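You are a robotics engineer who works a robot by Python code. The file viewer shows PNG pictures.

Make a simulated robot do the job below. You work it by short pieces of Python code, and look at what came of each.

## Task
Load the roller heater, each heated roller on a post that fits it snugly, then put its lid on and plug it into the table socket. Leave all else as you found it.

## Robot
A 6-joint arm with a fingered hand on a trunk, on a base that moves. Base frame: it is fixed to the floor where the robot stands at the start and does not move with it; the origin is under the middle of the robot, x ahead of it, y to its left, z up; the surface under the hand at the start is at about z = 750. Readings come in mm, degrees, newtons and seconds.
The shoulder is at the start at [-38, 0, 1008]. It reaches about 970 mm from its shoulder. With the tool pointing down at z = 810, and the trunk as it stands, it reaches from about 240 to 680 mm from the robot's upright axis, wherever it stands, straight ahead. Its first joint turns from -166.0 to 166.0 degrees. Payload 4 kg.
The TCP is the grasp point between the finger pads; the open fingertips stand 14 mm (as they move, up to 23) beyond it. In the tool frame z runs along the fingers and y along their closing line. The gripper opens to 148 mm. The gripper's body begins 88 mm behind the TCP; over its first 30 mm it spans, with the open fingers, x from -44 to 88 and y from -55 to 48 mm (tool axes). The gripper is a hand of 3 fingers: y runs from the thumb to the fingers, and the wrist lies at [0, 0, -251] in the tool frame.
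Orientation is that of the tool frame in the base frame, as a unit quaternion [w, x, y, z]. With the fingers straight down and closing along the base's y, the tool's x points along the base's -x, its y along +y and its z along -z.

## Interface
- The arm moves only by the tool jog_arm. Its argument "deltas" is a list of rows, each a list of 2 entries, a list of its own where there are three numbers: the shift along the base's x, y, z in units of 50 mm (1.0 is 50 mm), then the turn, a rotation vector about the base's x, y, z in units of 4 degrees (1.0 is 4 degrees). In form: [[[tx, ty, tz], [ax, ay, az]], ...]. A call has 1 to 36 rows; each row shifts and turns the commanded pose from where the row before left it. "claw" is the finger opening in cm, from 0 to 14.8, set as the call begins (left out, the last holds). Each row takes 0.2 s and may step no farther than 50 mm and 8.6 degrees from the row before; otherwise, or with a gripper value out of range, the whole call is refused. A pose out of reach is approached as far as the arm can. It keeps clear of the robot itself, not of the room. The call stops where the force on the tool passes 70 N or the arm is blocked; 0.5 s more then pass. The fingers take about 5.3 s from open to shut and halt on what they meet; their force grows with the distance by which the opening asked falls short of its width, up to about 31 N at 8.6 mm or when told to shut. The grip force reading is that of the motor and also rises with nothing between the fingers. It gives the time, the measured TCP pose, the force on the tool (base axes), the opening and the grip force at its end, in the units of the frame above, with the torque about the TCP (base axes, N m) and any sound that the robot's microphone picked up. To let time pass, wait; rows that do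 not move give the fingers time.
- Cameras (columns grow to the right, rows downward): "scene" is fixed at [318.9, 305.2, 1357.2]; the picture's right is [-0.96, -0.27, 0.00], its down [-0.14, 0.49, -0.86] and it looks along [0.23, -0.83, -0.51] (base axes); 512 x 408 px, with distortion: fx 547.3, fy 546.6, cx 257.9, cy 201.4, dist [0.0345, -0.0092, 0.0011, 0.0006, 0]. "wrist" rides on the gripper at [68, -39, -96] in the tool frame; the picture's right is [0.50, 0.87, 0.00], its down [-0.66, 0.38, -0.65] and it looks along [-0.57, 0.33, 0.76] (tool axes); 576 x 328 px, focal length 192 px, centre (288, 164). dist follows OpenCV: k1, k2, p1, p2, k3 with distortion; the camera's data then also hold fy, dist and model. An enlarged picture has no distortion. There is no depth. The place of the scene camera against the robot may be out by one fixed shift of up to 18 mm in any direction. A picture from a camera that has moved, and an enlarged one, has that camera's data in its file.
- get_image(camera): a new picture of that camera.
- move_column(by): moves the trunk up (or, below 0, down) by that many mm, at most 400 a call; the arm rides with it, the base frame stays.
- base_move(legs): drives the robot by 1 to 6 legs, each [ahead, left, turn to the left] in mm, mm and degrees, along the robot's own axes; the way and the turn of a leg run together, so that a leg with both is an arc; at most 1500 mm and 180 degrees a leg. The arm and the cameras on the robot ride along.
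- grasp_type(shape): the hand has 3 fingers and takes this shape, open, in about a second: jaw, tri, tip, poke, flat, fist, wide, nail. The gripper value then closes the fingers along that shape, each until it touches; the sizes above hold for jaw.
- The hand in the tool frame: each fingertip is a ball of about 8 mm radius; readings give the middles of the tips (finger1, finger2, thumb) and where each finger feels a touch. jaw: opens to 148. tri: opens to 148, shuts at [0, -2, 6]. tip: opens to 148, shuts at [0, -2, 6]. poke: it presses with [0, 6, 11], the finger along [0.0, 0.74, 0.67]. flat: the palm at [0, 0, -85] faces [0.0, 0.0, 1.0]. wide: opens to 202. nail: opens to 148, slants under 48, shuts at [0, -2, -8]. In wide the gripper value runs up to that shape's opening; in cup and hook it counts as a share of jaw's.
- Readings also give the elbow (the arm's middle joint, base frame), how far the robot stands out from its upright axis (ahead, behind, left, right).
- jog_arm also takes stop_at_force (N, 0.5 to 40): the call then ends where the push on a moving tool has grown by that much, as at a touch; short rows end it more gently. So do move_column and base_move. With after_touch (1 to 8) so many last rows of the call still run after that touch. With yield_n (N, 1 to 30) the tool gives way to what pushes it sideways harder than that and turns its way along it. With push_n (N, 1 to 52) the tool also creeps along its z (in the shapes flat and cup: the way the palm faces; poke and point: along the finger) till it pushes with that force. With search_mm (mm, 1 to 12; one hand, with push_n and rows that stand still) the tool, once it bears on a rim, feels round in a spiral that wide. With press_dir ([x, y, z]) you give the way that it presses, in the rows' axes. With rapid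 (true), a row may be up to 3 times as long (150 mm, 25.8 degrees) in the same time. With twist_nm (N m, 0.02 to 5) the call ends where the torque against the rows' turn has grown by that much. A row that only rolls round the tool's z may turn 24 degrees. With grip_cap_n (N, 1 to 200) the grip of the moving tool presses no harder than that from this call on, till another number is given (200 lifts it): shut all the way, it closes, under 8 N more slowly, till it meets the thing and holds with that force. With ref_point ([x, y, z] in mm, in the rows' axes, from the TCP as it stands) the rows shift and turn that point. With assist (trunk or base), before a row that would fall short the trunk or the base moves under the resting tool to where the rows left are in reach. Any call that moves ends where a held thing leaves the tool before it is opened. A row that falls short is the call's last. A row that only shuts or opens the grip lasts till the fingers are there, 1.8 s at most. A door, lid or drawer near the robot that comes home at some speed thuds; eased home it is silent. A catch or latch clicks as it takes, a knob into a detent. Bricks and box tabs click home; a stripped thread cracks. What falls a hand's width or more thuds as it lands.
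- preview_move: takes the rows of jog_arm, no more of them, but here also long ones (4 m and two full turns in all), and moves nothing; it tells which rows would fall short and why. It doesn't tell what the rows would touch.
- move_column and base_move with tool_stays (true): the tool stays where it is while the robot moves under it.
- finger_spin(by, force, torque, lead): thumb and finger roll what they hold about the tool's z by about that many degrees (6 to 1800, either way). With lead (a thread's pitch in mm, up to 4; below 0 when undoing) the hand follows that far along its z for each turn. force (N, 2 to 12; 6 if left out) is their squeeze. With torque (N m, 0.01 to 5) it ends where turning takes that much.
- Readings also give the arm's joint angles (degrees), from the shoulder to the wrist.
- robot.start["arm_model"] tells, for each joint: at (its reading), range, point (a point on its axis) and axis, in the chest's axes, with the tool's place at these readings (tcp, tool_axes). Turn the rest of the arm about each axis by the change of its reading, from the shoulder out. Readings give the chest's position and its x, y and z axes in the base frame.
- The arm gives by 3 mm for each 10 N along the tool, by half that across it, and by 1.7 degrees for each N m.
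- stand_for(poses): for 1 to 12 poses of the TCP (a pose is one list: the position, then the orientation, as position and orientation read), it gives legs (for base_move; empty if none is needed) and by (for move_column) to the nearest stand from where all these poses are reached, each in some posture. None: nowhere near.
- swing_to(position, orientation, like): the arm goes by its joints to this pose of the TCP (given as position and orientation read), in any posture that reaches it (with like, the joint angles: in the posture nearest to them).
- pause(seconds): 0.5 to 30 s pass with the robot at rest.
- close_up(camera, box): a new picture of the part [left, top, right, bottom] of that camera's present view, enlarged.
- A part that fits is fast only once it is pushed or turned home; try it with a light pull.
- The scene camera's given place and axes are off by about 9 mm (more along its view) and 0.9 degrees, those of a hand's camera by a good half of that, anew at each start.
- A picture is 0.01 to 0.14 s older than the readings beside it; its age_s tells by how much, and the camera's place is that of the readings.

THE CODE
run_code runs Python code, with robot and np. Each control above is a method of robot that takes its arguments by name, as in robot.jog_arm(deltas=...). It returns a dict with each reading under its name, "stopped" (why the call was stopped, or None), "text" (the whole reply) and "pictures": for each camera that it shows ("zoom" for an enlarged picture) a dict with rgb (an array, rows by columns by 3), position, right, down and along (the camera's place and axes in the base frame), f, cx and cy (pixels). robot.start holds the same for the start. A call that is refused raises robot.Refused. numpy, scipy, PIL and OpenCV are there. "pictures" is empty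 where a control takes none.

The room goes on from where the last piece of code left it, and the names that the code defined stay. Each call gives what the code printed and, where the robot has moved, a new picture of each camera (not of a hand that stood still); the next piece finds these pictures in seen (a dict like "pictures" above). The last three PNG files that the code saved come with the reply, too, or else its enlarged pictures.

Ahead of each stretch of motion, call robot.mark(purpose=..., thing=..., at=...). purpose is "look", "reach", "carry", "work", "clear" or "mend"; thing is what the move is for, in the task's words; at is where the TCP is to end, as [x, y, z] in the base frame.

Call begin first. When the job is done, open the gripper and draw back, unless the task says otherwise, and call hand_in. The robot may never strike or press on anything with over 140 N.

Request:
begin()

```text
The code runs in /workdir/runs/start0.
t: 0.0
position: [241.1, -347.4, 1007.6]
orientation: [0.0, 0.0, 1.0, 0.0]
ft_force: [0.1, 0.0, 0.0]
ft_torque: [0.03, -0.01, 0.02]
finger_gap: 147.9
gripper_force: 0.2
shape: jaw
fingertips: [[70.8, 40.5, 5.8], [-70.6, 40.7, 6.1], [-0.4, -81.6, 5.3]]
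joint angles: [56.9, 5.4, 0.0, 102.6, 10.2, 66.2, -150.5]
elbow: [75.9, -60.7, 1361.5]
trunk travel left (down, up): [-157.0, 160.0]
robot x, y, heading: [3.3, 1.4, 0.1]
stands out: [324.0, 315.0, 365.0, 437.0]
chest position: [-67.6, -0.2, 1014.2]
chest axes: [[0.9811, 0.0, -0.1934], [0.0, 1.0, 0.0], [0.1934, 0.0, 0.9811]]
at 0 s; pictures: scene, wrist
```

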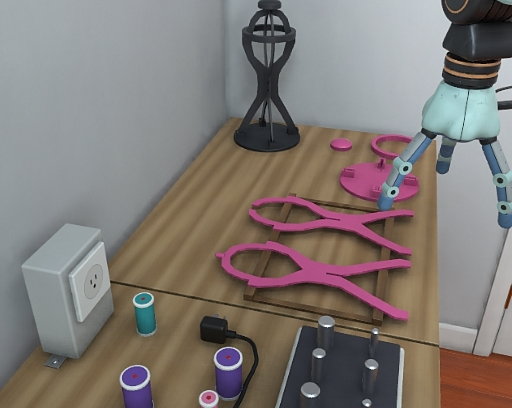

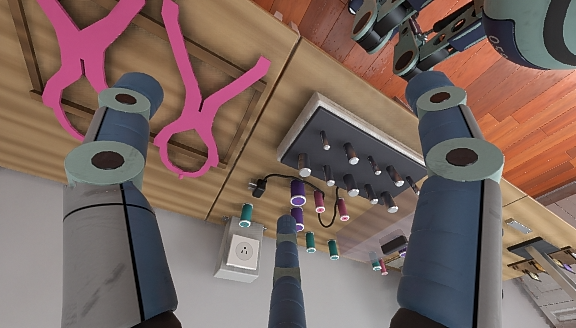

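```python
import numpy as np, cv2
from PIL import Image
s=robot.start
print({k:v for k,v in s.items() if k not in ('pictures',)})
for k,p in s['pictures'].items():
    print(k,{a:b for a,b in p.items() if a!='rgb'})
def save(p,name,sc=1):
    im=Image.fromarray(p['rgb'])
    if sc!=1: im=im.resize((int(im.width*sc),int(im.height*sc)),Image.LANCZOS)
    im.save(name)
r=robot.close_up(camera='wrist',box=[200,80,440,300])
z=r['pictures']['zoom']; print({a:b for a,b in z.items() if a!='rgb'}, z['rgb'].shape)
r2=robot.close_up(camera='scene',box=[0,208,256,408])
r3=robot.close_up(camera='scene',box=[190,250,450,408])
```

```text
{'stopped': None, 'text': 't: 0.0\nposition: [241.1, -347.4, 1007.6]\norientation: [0.0, 0.0, 1.0, 0.0]\nft_force: [0.1, 0.0, 0.0]\nft_torque: [0.03, -0.01, 0.02]\nfinger_gap: 147.9\ngripper_force: 0.2\nshape: jaw\nfingertips: [[70.8, 40.5, 5.8], [-70.6, 40.7, 6.1], [-0.4, -81.6, 5.3]]\njoint angles: [56.9, 5.4, 0.0, 102.6, 10.2, 66.2, -150.5]\nelbow: [75.9, -60.7, 1361.5]\ntrunk travel left (down, up): [-157.0, 160.0]\nrobot x, y, heading: [3.3, 1.4, 0.1]\nstands out: [324.0, 315.0, 365.0, 437.0]\nchest position: [-67.6, -0.2, 1014.2]\nchest axes: [[0.9811, 0.0, -0.1934], [0.0, 1.0, 0.0], [0.1934, 0.0, 0.9811]]', 't': 0.0, 'position': [241.1, -347.4, 1007.6], 'orientation': [0.0, 0.0, 1.0, 0.0], 'ft_force': [0.1, 0.0, 0.0], 'ft_torque': [0.03, -0.01, 0.02], 'finger_gap': 147.9, 'gripper_force': 0.2, 'shape': 'jaw', 'fingertips': [[70.8, 40.5, 5.8], [-70.6, 40.7, 6.1], [-0.4, -81.6, 5.3]], 'joint angles': [56.9, 5.4, 0.0, 102.6, 10.2, 66.2, -150.5], 'elbow': [75.9, -60.7, 1361.5], 'trunk travel left (down, up)': [-157.0, 160.0], 'robot x, y, heading': [3.3, 1.4, 0.1], 'stands out': [324.0, 315.0, 365.0, 437.0], 'chest position': [-67.6, -0.2, 1014.2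], 'chest axes': [[0.9811, 0.0, -0.1934], [0.0, 1.0, 0.0], [0.1934, 0.0, 0.9811]], 'arm_model': {'at': [56.89, 5.43, 0.0, 102.55, 10.21, 66.2, -150.55], 'range': [[-164.0, 164.0], [-84.0, 118.0], [0.0, 0.0], [2.0, 147.0], [-164.0, 164.0], [-115.0, 115.0], [-172.0, 172.0]], 'point': [[30.0, 0.0, -167.5], [30.0, 0.0, 0.0], [35.8, -8.9, 111.8], [70.0, -61.4, 369.1], [133.9, -159.3, 371.1], [256.0, -346.6, 298.6], [269.5, -346.6, 229.9]], 'axis': [[0.0, 0.0, -1.0], [0.8377, 0.5462, 0.0], [0.0, 0.0, 0.0], [0.8377, 0.5462, 0.0], [0.5195, -0.7967, -0.3088], [0.8543, 0.4917, 0.1686], [0.1936, 0.0, -0.9811]], 'slides': [False, False, False, False, False, False, False], 'tcp': [304.5, -346.6, 52.6], 'tool_axes': [[-0.9811, 0.0, -0.1936], [0.0, 1.0, 0.0], [0.1936, 0.0, -0.9811]]}}
scene {'position': array([ 318.9,  305.2, 1357.2]), 'right': array([-0.9632, -0.2686,  0.    ]), 'down': array([-0.1369,  0.4909, -0.8604]), 'along': array([ 0.2311, -0.8288, -0.5096]), 'f': 547.3, 'cx': 257.9, 'cy': 201.4, 'fy': 546.6, 'dist': array([ 0.0345, -0.0092,  0.0011,  0.0006,  0.    ]), 'model': 'radial', 'age_s': 0.078}
wrist {'position': array([ 173.9, -386. , 1101.9]), 'right': array([-4.999e-01,  8.660e-01,  6.000e-04]), 'down': array([0.6557, 0.378 , 0.6536]), 'along': array([ 0.5659,  0.3272, -0.7569]), 'f': 191.7, 'cx': 288.0, 'cy': 164.0, 'age_s': 0.038}
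{'position': array([ 173.9, -386. , 1101.9]), 'right': array([-4.999e-01,  8.660e-01,  6.000e-04]), 'down': array([0.6557, 0.378 , 0.6536]), 'along': array([ 0.5659,  0.3272, -0.7569]), 'f': 285.8, 'cx': 240.3, 'cy': 125.2, 'age_s': 0.038} (328, 576, 3)
at 0 s; pictures: 002_zoom.png, 003_zoom.png, 004_zoom.png
```

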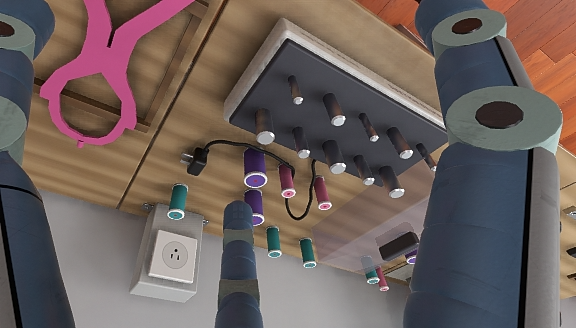

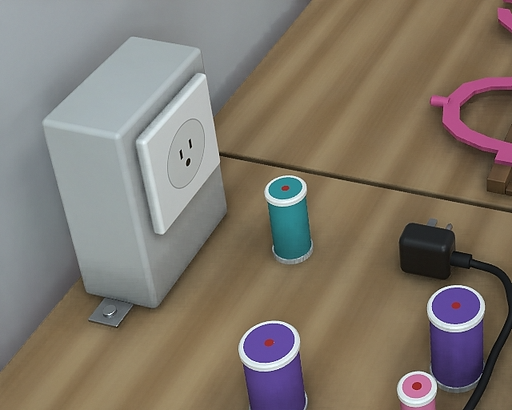

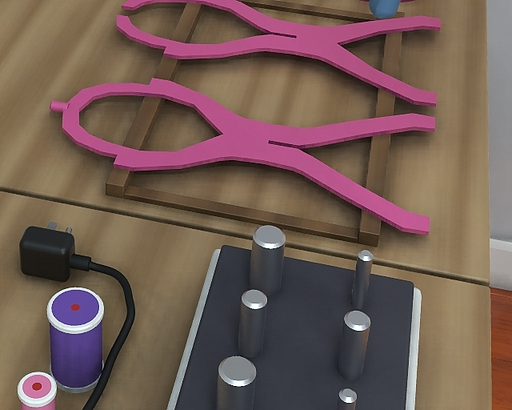

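```python
def zoom(cam,box,name=None,sc=2):
    r=robot.close_up(camera=cam,box=box); z=r['pictures']['zoom']
    if name: save(z,name,sc)
    return z
Z={}
Z['a']=zoom('wrist',[270,90,430,220],'a.png')
Z['b']=zoom('wrist',[320,190,420,290],'b.png')
Z['c']=zoom('wrist',[210,165,360,290],'c.png')
```

```text
at 0 s; pictures: a.png, b.png, c.png
```

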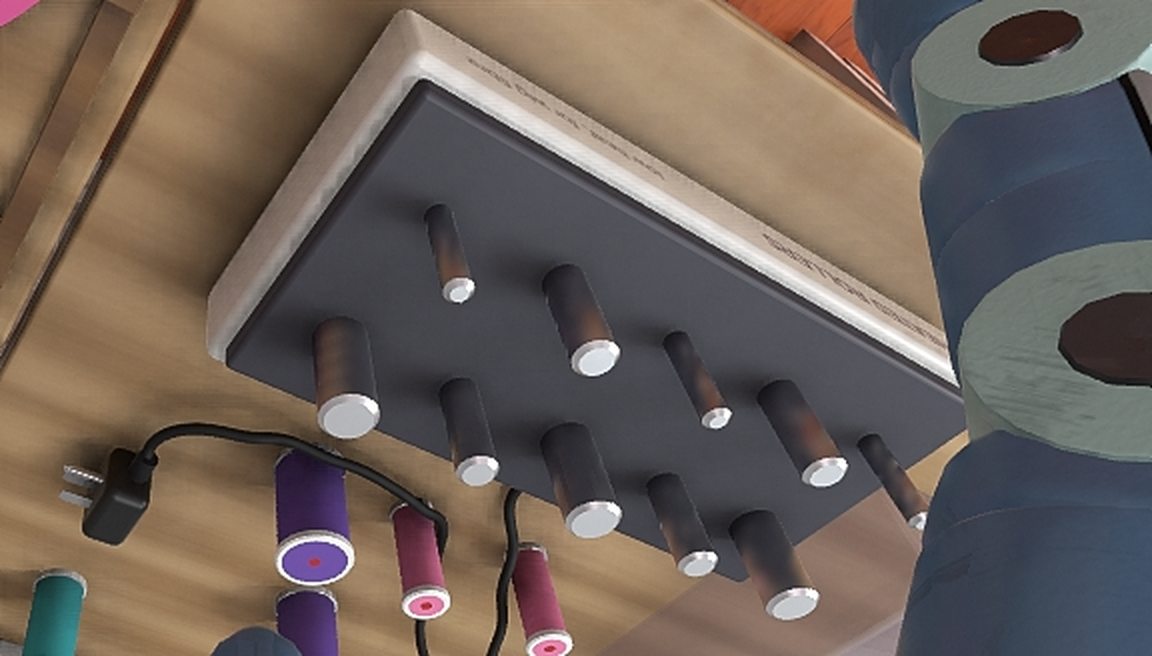

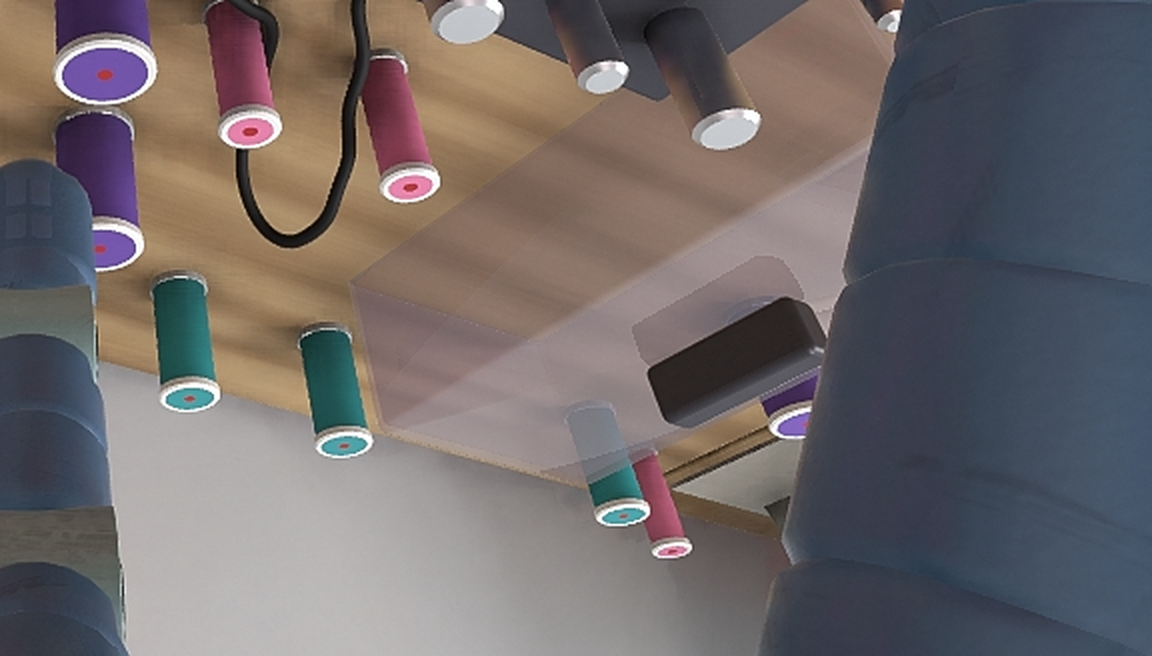

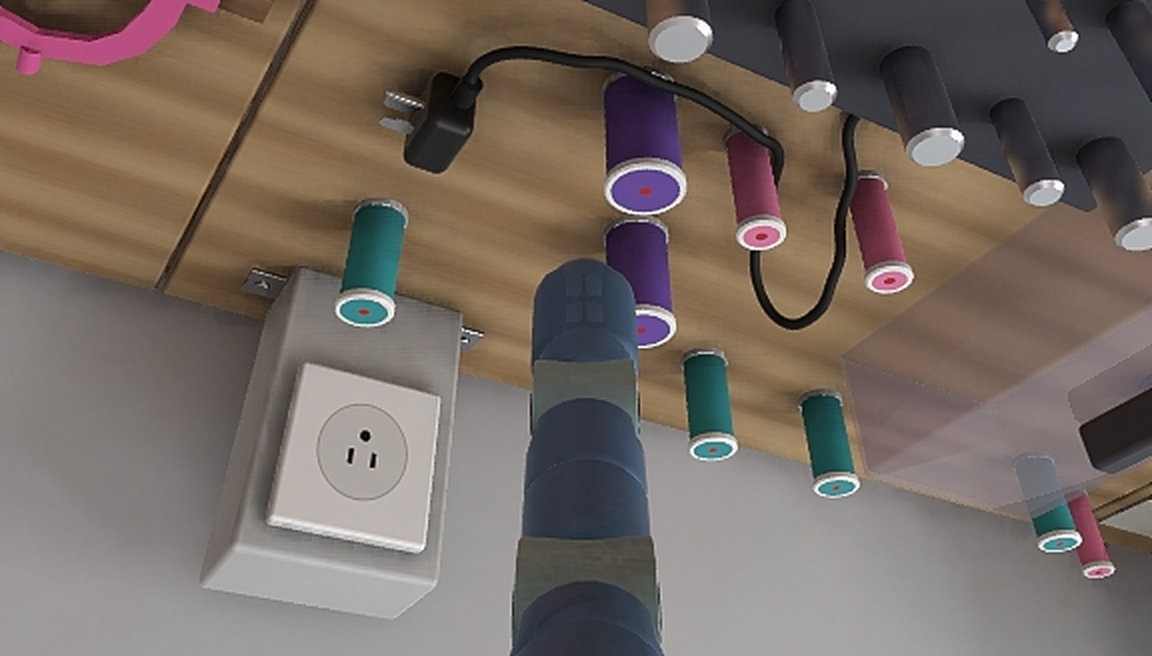

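```python
def ray(p,u,v):
    if 'dist' in p and p.get('dist') is not None:
        K=np.array([[p['f'],0,p['cx']],[0,p.get('fy',p['f']),p['cy']],[0,0,1.]])
        x,y=cv2.undistortPoints(np.array([[[u,v]]],float),K,np.array(p['dist'],float))[0,0]
    else:
        x=(u-p['cx'])/p['f']; y=(v-p['cy'])/p.get('fy',p['f'])
    d=np.array(p['along'])+x*np.array(p['right'])+y*np.array(p['down'])
    return np.array(p['position'],float), d/np.linalg.norm(d)
def onz(p,u,v,z):
    o,d=ray(p,u,v); return o+d*(z-o[2])/d[2]
def tri(rays):
    A=np.zeros((3,3));b=np.zeros(3)
    for o,d in rays:
        M=np.eye(3)-np.outer(d,d);A+=M;b+=M@o
    X=np.linalg.solve(A,b)
    return X,[float(np.linalg.norm(np.cross(X-o,d))) for o,d in rays]
def proj(p,X):
    d=np.array(X,float)-p['position']
    return np.array([p['cx']+p['f']*(d@p['right'])/(d@p['along']),p['cy']+p.get('fy',p['f'])*(d@p['down'])/(d@p['along'])])
np.set_printoptions(precision=1,suppress=True)
s2=r2['pictures']['zoom'];s3=r3['pictures']['zoom']
print(s2['rgb'].shape,{a:b for a,b in s2.items() if a!='rgb'})
h=lambda u,v:(u/2,v/2)
pairs={'teal1':((s2,286,188),(Z['c'],*h(364,312))),
'purple1':((s2,456,305),(Z['c'],*h(645,190))),
'purple2':((s2,269,343),(Z['c'],*h(642,330))),
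'pink1':((s2,417,386),(Z['c'],*h(762,236))),
'gnd':((s2,188,162),(Z['c'],*h(365,436))),
'L1':((s3,268,235),(Z['a'],*h(349,417))),
'S1':((s3,365,255),(Z['a'],*h(459,292))),
'M1b':((s3,254,298),(Z['a'],*h(477,472))),
'M1f':((s3,356,319),(Z['a'],*h(596,359))),
'L2':((s3,237,369),(Z['a'],*h(594,520))),
'S2':((s3,347,395),(Z['a'],*h(716,419))),
}
for k,(a,b) in pairs.items(): print(k,*tri([ray(*a),ray(*b)]))
print('teal1 base',tri([ray(s2,292,250),ray(Z['c'],*h(381,213))]))
for k,(u,v) in {'pink2':(410,187),'teal2':(190,398),'teal3':(344,446),'teal4':(622,516),'pink3':(672,550),'purple3':(805,425)}.items():
    print(k,onz(Z['b'],u/2,v/2,815))
w=s['pictures']['wrist'];sc=s['pictures']['scene']
for uv in [(438,140),(438,400),(230,120),(5,390),(112,280),(438,343)]: print(uv,onz(sc,*uv,750))
print('lid corner',onz(Z['b'],350/2,287/2,750))
for uv in [(420,80),(228,365),(742,582)]: print(onz(Z['a'],uv[0]/2,uv[1]/2,785))
```

```text
(410, 512, 3) {'position': array([ 318.9,  305.2, 1357.2]), 'right': array([-1. , -0.3,  0. ]), 'down': array([-0.1,  0.5, -0.9]), 'along': array([ 0.2, -0.8, -0.5]), 'f': 1101.4, 'cx': 515.7, 'cy': -7.4, 'age_s': 0.078}
teal1 [ 649.8 -254.2  811.4] [5.031071240727989, 5.031071240727974]
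purple1 [ 490.5 -179.3  810.5] [6.139290311751584, 6.13929031175147]
purple2 [ 593.8 -116.6  810.8] [6.284062739364385, 6.2840627393643596]
pink1 [ 492.4 -111.1  810.7] [6.4289870342764575, 6.428987034276552]
gnd [ 708.1 -224.   846.9] [5.02122251293683, 5.0212225129365615]
L1 [ 372.9 -240.2  849.4] [6.561120591681512, 6.561120591681596]
S1 [ 308.2 -240.2  849.2] [6.435783477600913, 6.4357834776009035]
M1b [ 372.1 -182.2  849.6] [6.233107455687577, 6.233107455687678]
M1f [ 307.8 -182.6  849.7] [7.064288848320387, 7.064288848320496]
L2 [ 371.2 -124.7  849.9] [6.7900611887279965, 6.790061188727997]
S2 [ 307.3 -125.   849.2] [6.760972800986111, 6.760972800986174]
teal1 base (array([ 652. , -255.3,  746.9]), [5.881374045045802, 5.881374045045738])
pink2 [477.7 -38.8 815. ]
teal2 [672.6 -11.1 815. ]
teal3 [677.4  89.6 815. ]
teal4 [670.3 285.5 815. ]
pink3 [691.7 350.1 815. ]
purple3 [540.8 277.9 815. ]
(438, 140) [  217.3 -1122.7   750. ]
(438, 400) [ 220.9 -243.   750. ]
(230, 120) [  797.3 -1108.4   750. ]
(5, 390) [ 791.5 -101.9  750. ]
(112, 280) [ 767.5 -354.   750. ]
(438, 343) [ 220.1 -351.4  750. ]
lid corner [635.3  74.8 750. ]
[ 268.8 -268.9  785. ]
[ 414.3 -264.5  785. ]
[410.6  45.  785. ]
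at 0 s; pictures: none, as the robot has not moved
```

```python
from scipy.spatial.transform import Rotation as Rot
def quat(R): 
    q=R.as_quat(); return [float(q[3]),float(q[0]),float(q[1]),float(q[2])]
def rot(q): return Rot.from_quat([q[1],q[2],q[3],q[0]])
R0=rot([0,0,1,0])
def Ryaw(a): return Rot.from_euler('z',a,degrees=True)*R0
P={'teal1':[650,-254],'purple1':[490,-179],'teal3':[677,90],'teal4':[670,285],'pink3':[692,350],'purple3':[541,278],'S1':[308,-240],'S3':[307,-9]}
for k,v in P.items():
    r=robot.stand_for(poses=[v+[z]+quat(R0) for z in (795,860)])
    print(k,r['text'])
r=robot.stand_for(poses=[v+[830 if v[0]>400 else 930]+quat(R0) for v in P.values()]);print(r['text'])
for k in ('teal1','pink3'):
    d=(np.array(P[k]+[830])-s['position'])/50
    print(robot.preview_move(deltas=[[d.tolist(),[0,0,0]]])['text'])
Z['h']=zoom('scene',[340,0,512,240],'a.png')
Z['i']=zoom('wrist',[330,0,576,140],'b.png')
Z['p']=zoom('scene',[185,300,265,364],'c.png')
```

```text
teal1 legs: [[150.0, 0.0, 0.0]]
by: -100.0
purple1 legs: []
by: 0.0
teal3 legs: [[150.0, 75.0, 0.0]]
by: -100.0
teal4 legs: [[150.0, 75.0, 0.0]]
by: -100.0
pink3 legs: [[150.0, 75.0, 0.0]]
by: -100.0
purple3 legs: [[75.0, 75.0, 0.0]]
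by: 0.0
S1 legs: []
by: 0.0
S3 legs: []
by: 0.0
legs: [[150.0, 75.0, 0.0]]
by: -100.0
would fall short: row 1 (row 1: the arm is stretched; short by 17.0 mm and 0.0 degrees; the last pose is in reach with the trunk moved by 150.0 mm; with assist the robot looks for a place from which the rows are in reach)
fingertips at the last pose, as now bent (base frame): [[579.0, -212.0, 823.0], [721.0, -212.0, 823.0], [650.0, -335.0, 823.0]]
would fall short: row 1 (row 1: the arm is stretched; short by 113.0 mm and 0.0 degrees; no clear posture reaches the last pose from here; it does with the base 200.0 mm ahead and 0.0 to the left; with assist the robot looks for a place from which the rows are in reach)
fingertips at the last pose, as now bent (base frame): [[621.0, 392.0, 823.0], [763.0, 392.0, 823.0], [692.0, 269.0, 823.0]]
at 0 s; pictures: scene, wrist, a.png, b.png, c.png
```

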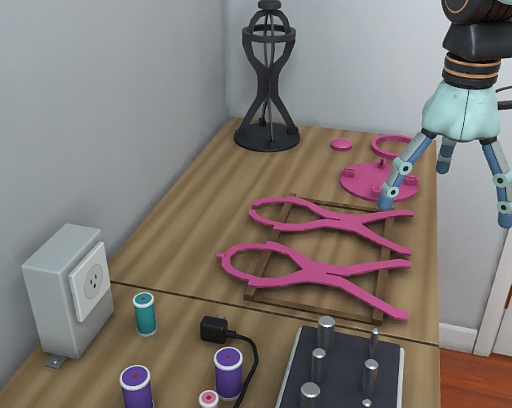

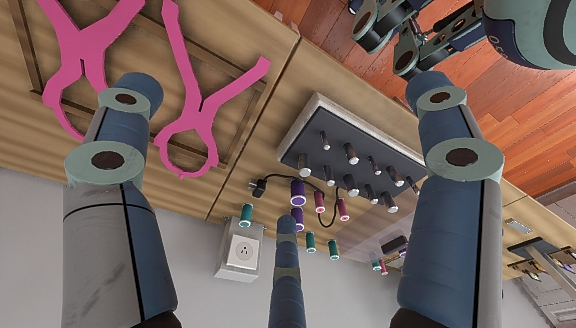

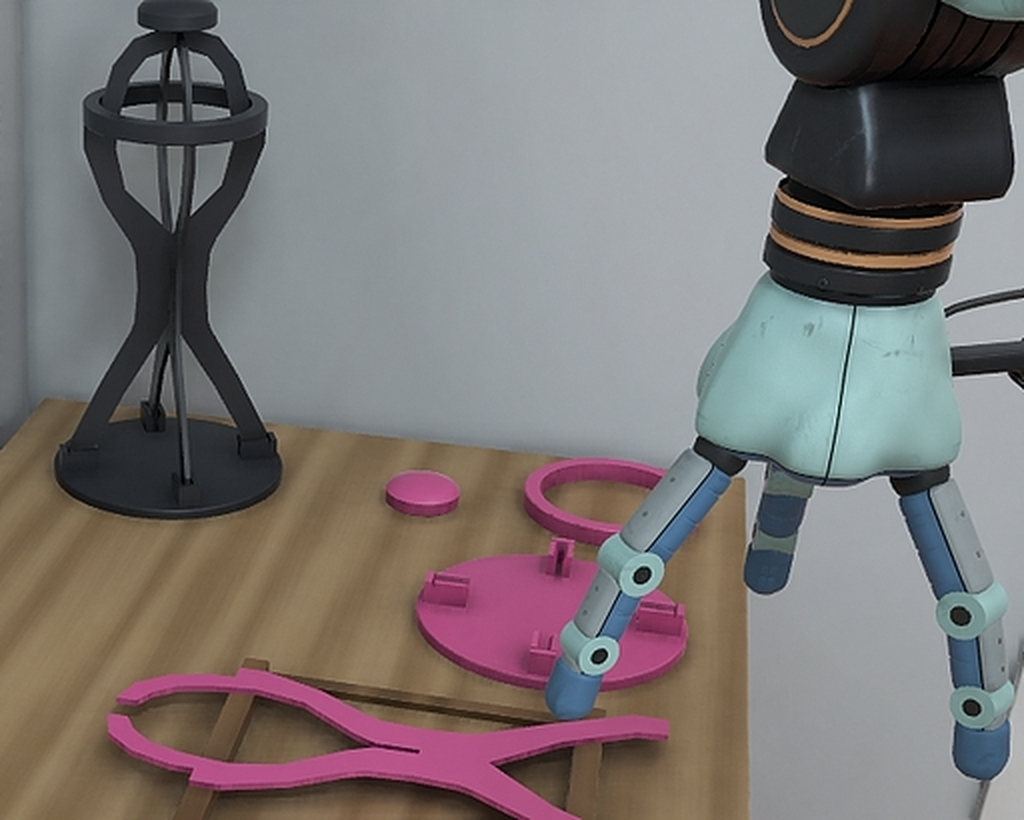

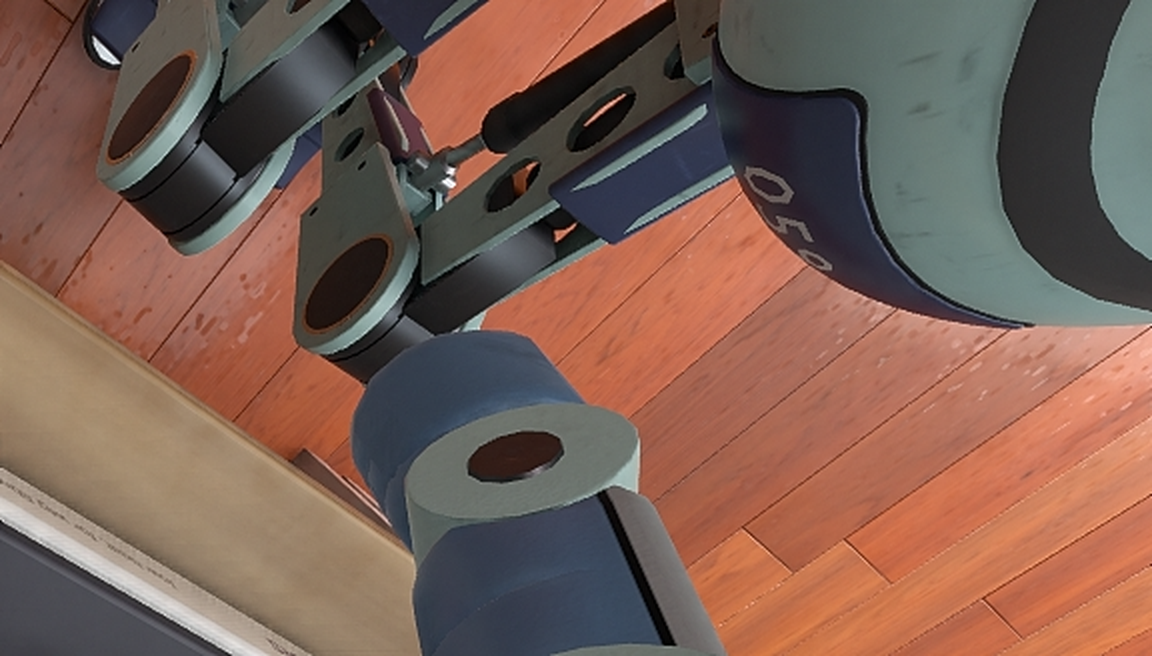

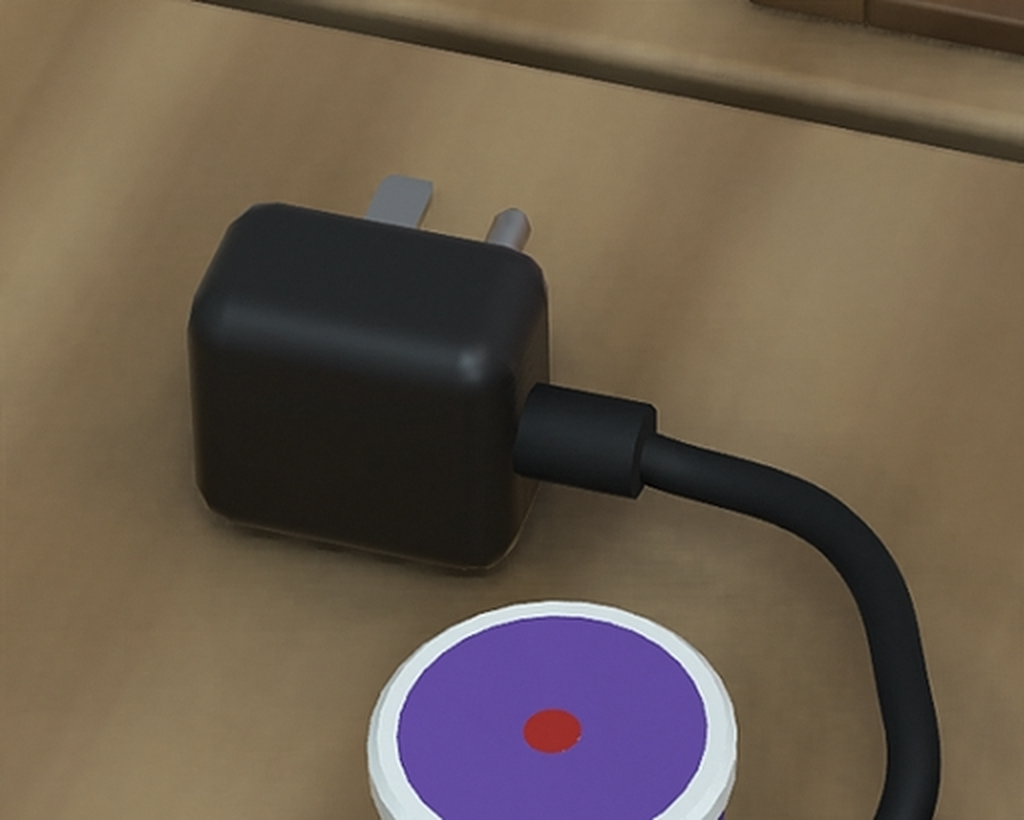

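```python
def ony(p,u,v,y):
    o,d=ray(p,u,v); return o+d*(y-o[1])/d[1]
for uv in [(715,60),(735,150),(780,220),(850,280),(950,318),(1040,328),(1150,325),(860,110),(870,220),(975,150),(1095,150),(1140,255),(1140,308)]:
    print(uv,[ony(Z['i'],uv[0]/2,uv[1]/2,y) for y in (-100,-50,0)])
for uv in [(345,280),(150,110)]:
    print('knee',[onz(Z['i'],uv[0]/2,uv[1]/2,z) for z in (300,350,400,450)])
poses=[[650,-254,795],[650,-254,930],[692,350,795],[692,350,930],[307,-9,845],[307,-9,930],[307,-67,845],[308,-240,845]]
r=robot.stand_for(poses=[p+quat(R0) for p in poses]);print(r['text'])
save(seen['wrist'],'a.png',2)
```

```text
(715, 60) [array([  29.5, -100. ,  701.5]), array([  4.2, -50. , 631.5]), array([-21. ,   0. , 561.5])]
(735, 150) [array([  54.2, -100. ,  744.6]), array([ 33.3, -50. , 682.2]), array([ 12.3,   0. , 619.7])]
(780, 220) [array([  69.8, -100. ,  783.8]), array([ 51.6, -50. , 728.1]), array([ 33.4,   0. , 672.5])]
(850, 280) [array([  79.5, -100. ,  820.9]), array([ 63. , -50. , 771.8]), array([ 46.5,   0. , 722.7])]
(950, 318) [array([  81.6, -100. ,  852.7]), array([ 65.5, -50. , 809.1]), array([ 49.4,   0. , 765.6])]
(1040, 328) [array([  78.8, -100. ,  871.3]), array([ 62.1, -50. , 830.9]), array([ 45.5,   0. , 790.6])]
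(1150, 325) [array([  73.1, -100. ,  887.6]), array([ 55.5, -50. , 850.2]), array([ 37.8,  -0. , 812.7])]
(860, 110) [array([  39.4, -100. ,  771.5]), array([ 15.9, -50. , 713.8]), array([ -7.7,   0. , 656. ])]
(870, 220) [array([  65.1, -100. ,  808.3]), array([ 46., -50., 757.]), array([ 27. ,   0. , 705.7])]
(975, 150) [array([  45.4, -100. ,  813.8]), array([ 23. , -50. , 763.4]), array([  0.5,   0. , 713. ])]
(1095, 150) [array([  42.2, -100. ,  839.2]), array([ 19.2, -50. , 793.3]), array([ -3.9,   0. , 747.3])]
(1140, 255) [array([  61. , -100. ,  871.2]), array([ 41.2, -50. , 830.9]), array([ 21.5,   0. , 790.6])]
(1140, 308) [array([  70.5, -100. ,  882.6]), array([ 52.4, -50. , 844.3]), array([ 34.4,   0. , 805.9])]
knee [array([107.5,  78.6, 300. ]), array([111.6,  49.6, 350. ]), array([115.8,  20.7, 400. ]), array([119.9,  -8.3, 450. ])]
knee [array([ 104. , -136.5,  300. ]), array([ 108.4, -152. ,  350. ]), array([ 112.8, -167.6,  400. ]), array([ 117.1, -183.2,  450. ])]
legs: None
by: None
at 0 s; pictures: scene, wrist, a.png
```

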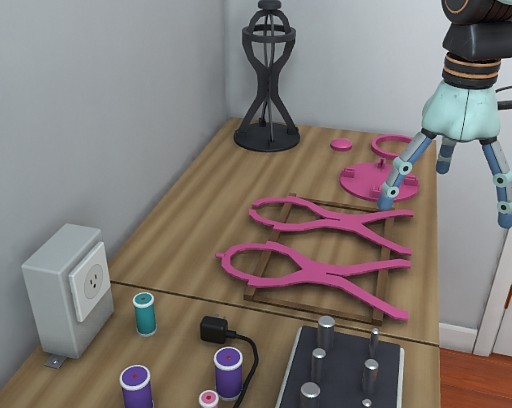

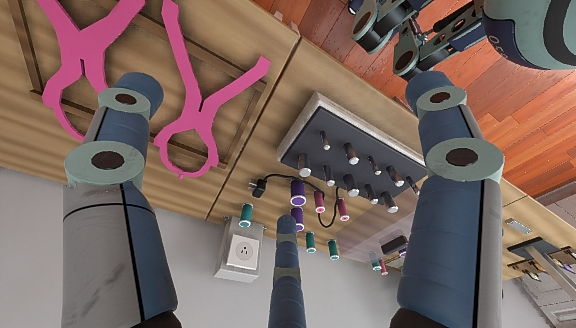

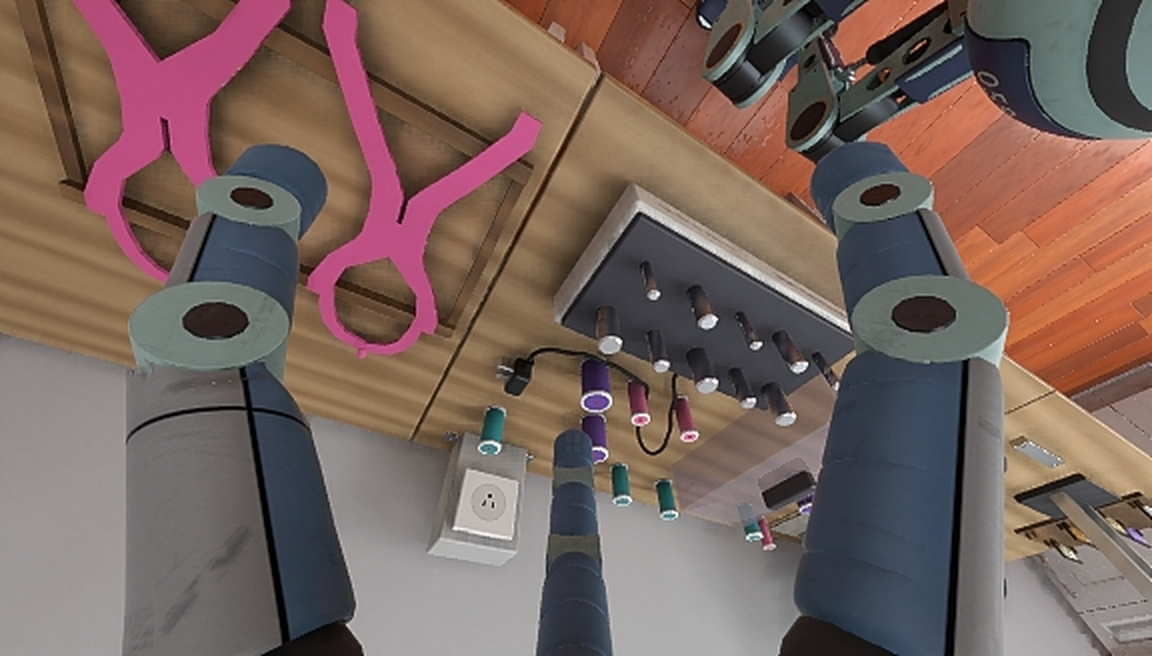

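```python
cur=s
def prev(p,R=None):
    d=(np.array(p,float)-cur['position'])/50
    rv=[0,0,0] if R is None else ((R*rot(cur['orientation']).inv()).as_rotvec(degrees=True)/4).tolist()
    return robot.preview_move(deltas=[[d.tolist(),rv]])['text'].split('\n')[0]
for z in (850,930):
    for r_ in (220,240,260,280,300):
        print(z,r_,prev([-38+r_*np.cos(-.5),r_*np.sin(-.5),z])[:220])
for z in (800,930):
    for r_ in (680,700,720,740):
        print(z,r_,prev([-38+r_*np.cos(-.5),r_*np.sin(-.5),z])[:220])
```

```text
850 220 would fall short: row 1 (row 1: joint 3 at its end (1 is at the shoulder); short by 50.0 mm and 0.0 degrees; the last pose is in reach with the trunk moved by -100.0 mm; with assist the robot looks for a place from which
850 240 would fall short: row 1 (row 1: joint 3 at its end (1 is at the shoulder); short by 29.0 mm and 0.0 degrees; the last pose is in reach with the trunk moved by -150.0 mm; with assist the robot looks for a place from which
850 260 would fall short: row 1 (row 1: joint 3 at its end (1 is at the shoulder); short by 5.0 mm and 0.0 degrees; no clear posture reaches the last pose from here; it does with the base 0.0 mm ahead and 100.0 to the left; it d
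850 280 every row is in reach
850 300 every row is in reach
930 220 would fall short: row 1 (row 1: the arm would meet the robot's body; short by 88.0 mm and 0.0 degrees; the last pose is in reach with the trunk moved by -50.0 mm; with assist the robot looks for a place from which the ro
930 240 would fall short: row 1 (row 1: the arm would meet the robot's body; short by 68.0 mm and 0.0 degrees; the last pose is in reach with the trunk moved by -100.0 mm; with assist the robot looks for a place from which the r
930 260 would fall short: row 1 (row 1: the arm would meet the robot's body; short by 44.0 mm and 0.0 degrees; the last pose is in reach with the trunk moved by 50.0 mm; with assist the robot looks for a place from which the row
930 280 would fall short: row 1 (row 1: the arm would meet the robot's body; short by 17.0 mm and 0.0 degrees; the last pose is in reach with the trunk moved by 50.0 mm; with assist the robot looks for a place from which the row
930 300 every row is in reach
800 680 every row is in reach
800 700 every row is in reach
800 720 every row is in reach
800 740 would fall short: row 1 (row 1: the arm is stretched; short by 22.0 mm and 0.0 degrees; the last pose is in reach with the trunk moved by 150.0 mm; with assist the robot looks for a place from which the rows are in reach
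930 680 every row is in reach
930 700 every row is in reach
930 720 would fall short: row 1 (row 1: the arm is stretched; short by 20.0 mm and 0.0 degrees; the last pose is in reach with the trunk moved by 100.0 mm; with assist the robot looks for a place from which the rows are in reach
930 740 would fall short: row 1 (row 1: the arm is stretched; short by 45.0 mm and 0.0 degrees; the last pose is in reach with the trunk moved by 150.0 mm; with assist the robot looks for a place from which the rows are in reach
at 0 s; pictures: scene, wrist
```

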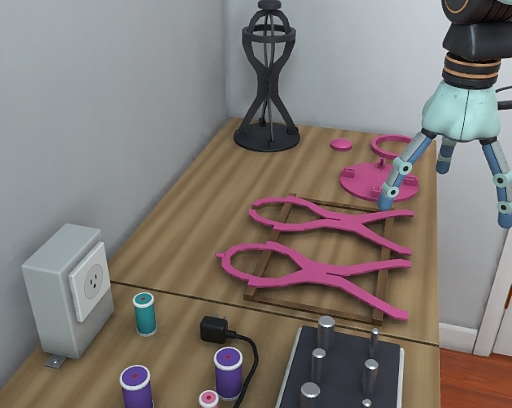

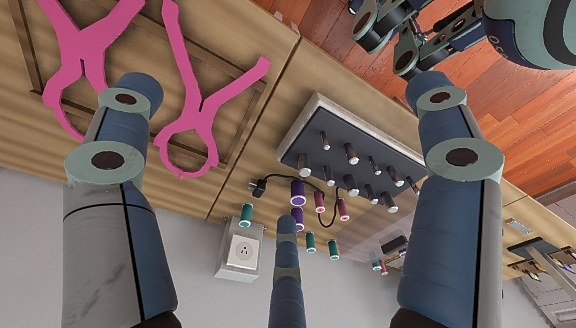

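```python
F={'teal1':[650,-254,811],'purple1':[490.5,-179,811],'purple2':[594,-117,811],'pink1':[492,-111,811],'pink2':[480,-36,811],
'teal2':[677,-8,811],'teal3':[682,94,811],'teal4':[676,293,811],'pink3':[698,359,811],'purple3':[545,286,811]}
ROL=list(F)
for i,(a,b) in enumerate([('S1','L1'),('Mf1','Mb1'),('S2','L2'),('Mf2','Mb2'),('S3','L3')]):
    F[a]=[308-.4*i,-240+57.7*i,849.5];F[b]=[372.6-.4*i,-240+57.7*i,849.5]
F={k:np.array(v,float) for k,v in F.items()}
POS=[k for k in F if k not in ROL]
def shot(base,cam,X,k=6):
    H,W=base['rgb'].shape[:2]
    if (np.array(X)-base['position'])@base['along']<=0: return None
    u,v=proj(base,X)
    if not(0<u<W and 0<v<H): return None
    w_,h_=W/k,H/k
    l=min(max(u-w_/2,0),W-w_);t=min(max(v-h_/2,0),H-h_)
    return robot.close_up(camera=cam,box=[float(l),float(t),float(l+w_),float(t+h_)])['pictures']['zoom']
VIEWS=[]
def view(names,cam='wrist'):
    r=robot.get_image(camera=cam);b=r['pictures'][cam]
    V={'cam':cam,'base':b,'pos':np.array(cur['position']),'q':cur['orientation'],'tips':cur['fingertips'],'z':{}}
    for n in names:
        z=shot(b,cam,F[n])
        if z is not None: V['z'][n]=z
    VIEWS.append(V);return V
def sheet(V,name,half=110,marks=None,cols=5):
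    T=[]
    for n,z in V['z'].items():
        u,v=proj(z,F[n]);im=z['rgb'].copy()
        if marks and n in marks:
            for p in np.atleast_2d(marks[n]): cv2.circle(im,(int(round(p[0]*8)),int(round(p[1]*8))),6,(0,255,0),-1,cv2.LINE_AA,3)
        im=cv2.getRectSubPix(im,(2*half,2*half),(float(u),float(v)))
        cv2.putText(im,n,(3,15),0,.5,(255,255,0),1);T.append(im)
    while len(T)%cols:T.append(T[0]*0)
    Image.fromarray(np.vstack([np.hstack(T[i:i+cols]) for i in range(0,len(T),cols)])).save(name)
V0=view(list(F));VS=view(list(F),'scene')
print(robot.get_image(camera='wrist').keys())
sheet(V0,'a.png');sheet(VS,'b.png')
X0={'plug':shot(V0['base'],'wrist',[535,-280,765]),'sock':shot(V0['base'],'wrist',[708,-224,855]),'ssock':shot(VS['base'],'scene',[708,-224,855])}
Image.fromarray(np.vstack([X0['plug']['rgb'],X0['sock']['rgb']])).resize((1152,1312)).save('c.png')
```

```text
dict_keys(['stopped', 'text', 'taken', 'pictures'])
at 0 s; pictures: a.png, b.png, c.png
```

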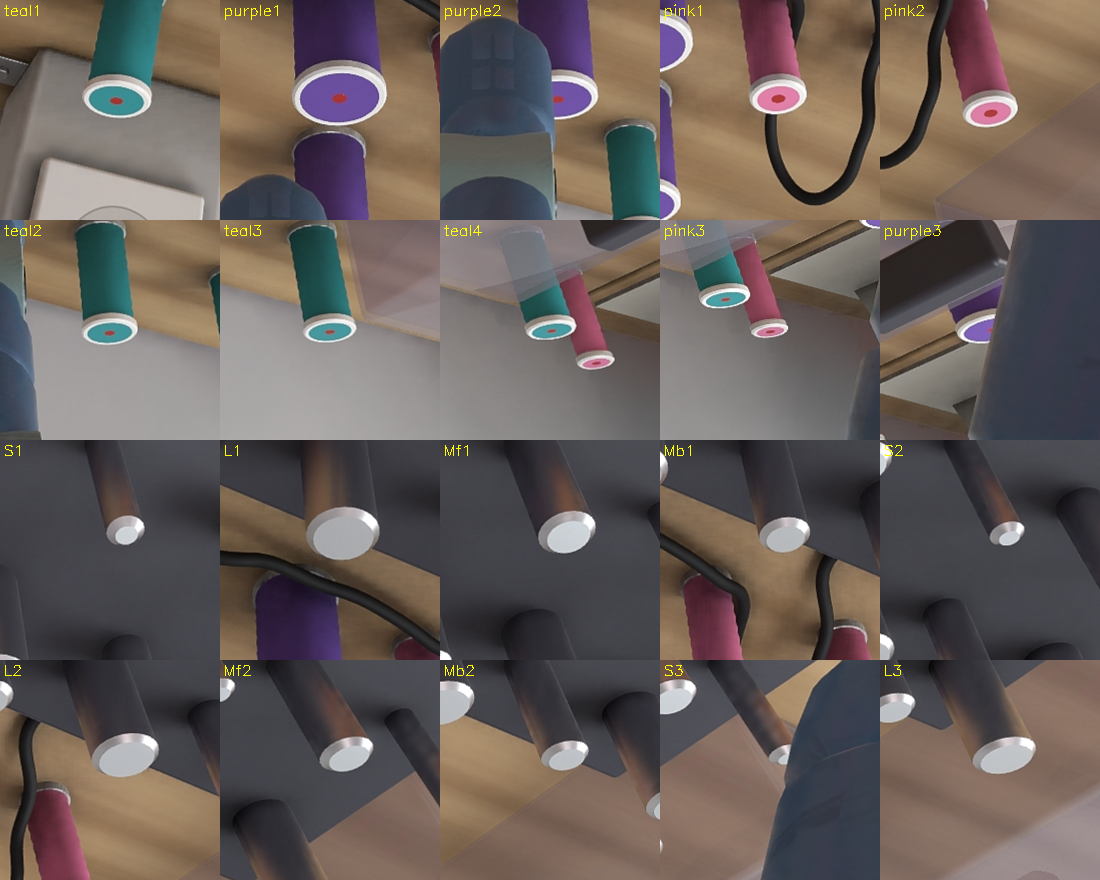

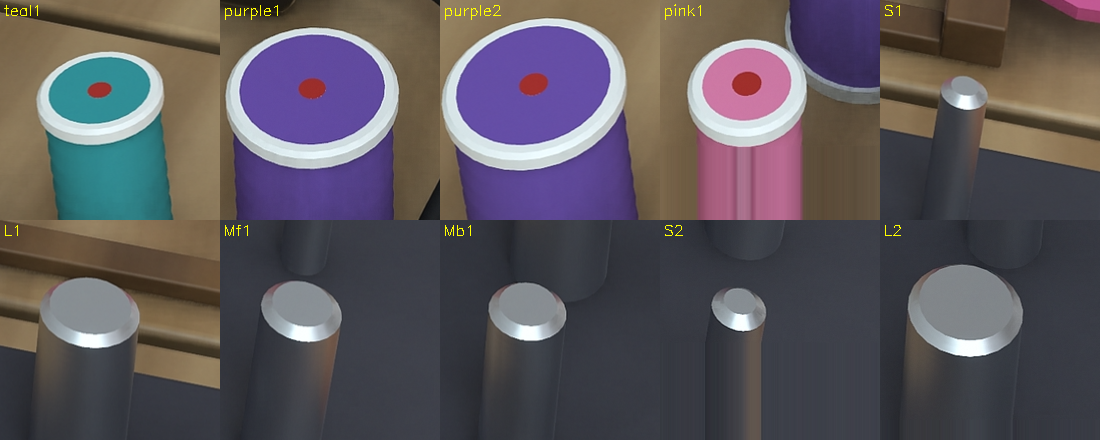

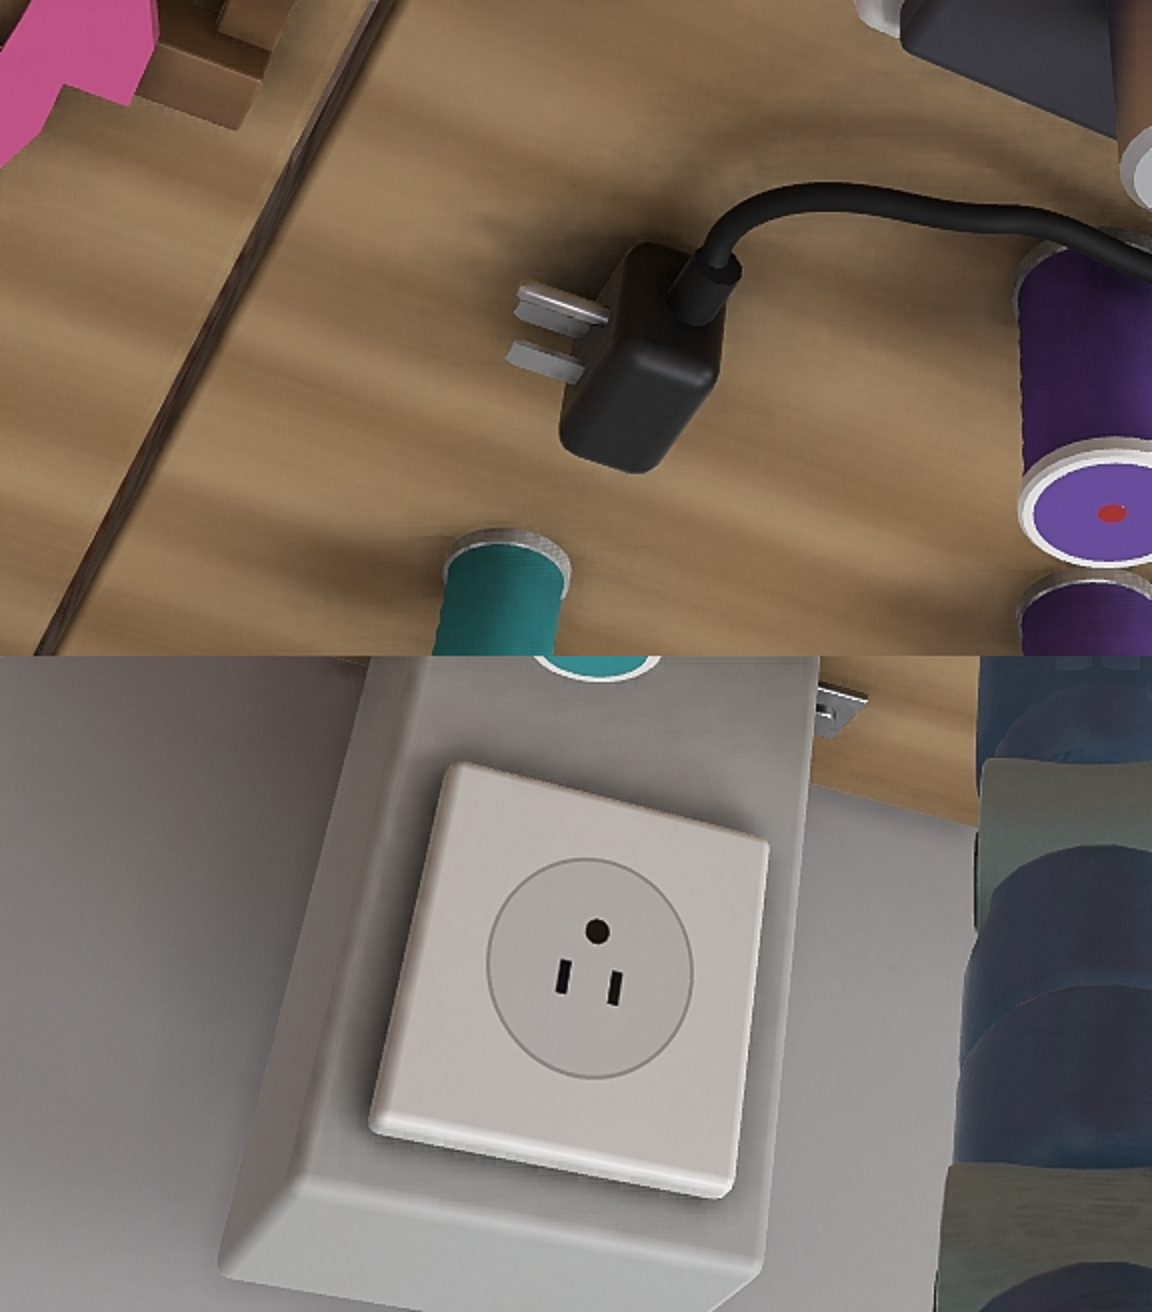

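```python
from scipy.spatial.transform import Slerp
from scipy.optimize import least_squares, minimize
from scipy.ndimage import map_coordinates, gaussian_filter
def brief(r):
    print({k:r.get(k) for k in ('t','position','orientation','ft_force','ft_torque','finger_gap','gripper_force','fingertips','stopped')})
    known=('t:','position','orientation','ft_','finger_gap','gripper_force','shape','fingertips','joint','elbow','trunk','robot x','stands','chest')
    ex=[l for l in r['text'].split('\n') if not l.startswith(known)]
    if ex: print('   ',ex)
def path(pts,rad):
    pts=[np.array(p,float) for p in pts];out=[pts[0]]
    rads=rad if hasattr(rad,'__len__') else [rad]*len(pts)
    for i in range(1,len(pts)-1):
        a,b,c=pts[i-1:i+2];la,lc=np.linalg.norm(a-b),np.linalg.norm(c-b)
        ra=min(rads[i-1],la*(1 if i==1 else .5));rc=min(rads[i-1],lc*(1 if i==len(pts)-2 else .5))
        p0=b+(a-b)/la*ra;p2=b+(c-b)/lc*rc
        for t in np.linspace(0,1,15): out.append((1-t)**2*p0+2*t*(1-t)*b+t*t*p2)
    out.append(pts[-1]);return np.array(out)
def mkrows(pts,R=None,step=38,astep=7,rad=30,rspan=(0,1),nmin=2):
    p0=np.array(cur['position']);Ra=rot(cur['orientation']);R=Ra if R is None else R
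    C=path([p0]+list(pts),rad);L=np.r_[0,np.cumsum(np.linalg.norm(np.diff(C,axis=0),axis=1)+1e-9)]
    rv=(R*Ra.inv()).as_rotvec(degrees=True)
    for n in range(nmin,37):
        k=np.arange(n)+.5;v=np.minimum(1,np.minimum(k,n-k)/2.5);u=np.r_[0,np.cumsum(v)]/v.sum()
        Q=np.stack([np.interp(u*L[-1],L,C[:,j]) for j in range(3)],1)
        w=np.clip((u-rspan[0])/(rspan[1]-rspan[0]),0,1)
        d=np.diff(Q,axis=0);a=np.diff(w)[:,None]*rv
        if np.linalg.norm(d,axis=1).max()<=step and np.linalg.norm(a,axis=1).max()<=astep:break
    return [[(x/50).tolist(),(y/4).tolist()] for x,y in zip(d,a)]
def jog(rows,quiet=False,**kw):
    global cur
    cur=robot.jog_arm(deltas=rows,**kw)
    if not quiet or cur['stopped']: brief(cur)
    return cur
def go(pts,R=None,step=38,astep=7,rad=30,rspan=(0,1),nmin=2,check=True,**kw):
    rows=mkrows(pts,R,step,astep,rad,rspan,nmin)
    if check:
        t=robot.preview_move(deltas=rows)['text']
        if not t.startswith('every row'): raise RuntimeError(t)
    return jog(rows,**kw)
RW=Ryaw(-30)
robot.mark(purpose='reach',thing='large purple roller',at=[490,-179,800])
go([[400,-235,960]],RW,claw=6.4)
print(cur['text'])
V1=view(list(F));sheet(V1,'a.png');save(V1['base'],'b.png',2)
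```

```text
{'t': 2.1, 'position': [400.2, -235.1, 959.1], 'orientation': [0.002, 0.257, 0.966, -0.001], 'ft_force': [-0.6, 0.1, 1.0], 'ft_torque': [-0.01, -0.03, -0.02], 'finger_gap': 61.0, 'gripper_force': 0.2, 'fingertips': [[32.8, 21.0, 6.4], [-33.2, 20.5, 5.8], [-0.4, -40.0, 6.8]], 'stopped': None}
t: 2.1
position: [400.2, -235.1, 959.1]
orientation: [0.002, 0.257, 0.966, -0.001]
ft_force: [-0.6, 0.1, 1.0]
ft_torque: [-0.01, -0.03, -0.02]
finger_gap: 61.0
gripper_force: 0.2
shape: jaw
fingertips: [[32.8, 21.0, 6.4], [-33.2, 20.5, 5.8], [-0.4, -40.0, 6.8]]
joint angles: [30.9, 12.2, 0.0, 96.6, 6.4, 61.7, -93.7]
elbow: [131.3, -59.9, 1336.9]
joints allow a turn about the tool's z of: [260.0, -70.0]
trunk travel left (down, up): [-157.0, 160.0]
robot x, y, heading: [3.3, 1.4, 0.1]
stands out: [474.0, 315.0, 365.0, 305.0]
chest position: [-67.6, -0.2, 1014.3]
chest axes: [[0.9811, 0.0, -0.1935], [0.0, 1.0, 0.0], [0.1935, 0.0, 0.9811]]
at 2 s; pictures: scene, wrist, a.png, b.png
```

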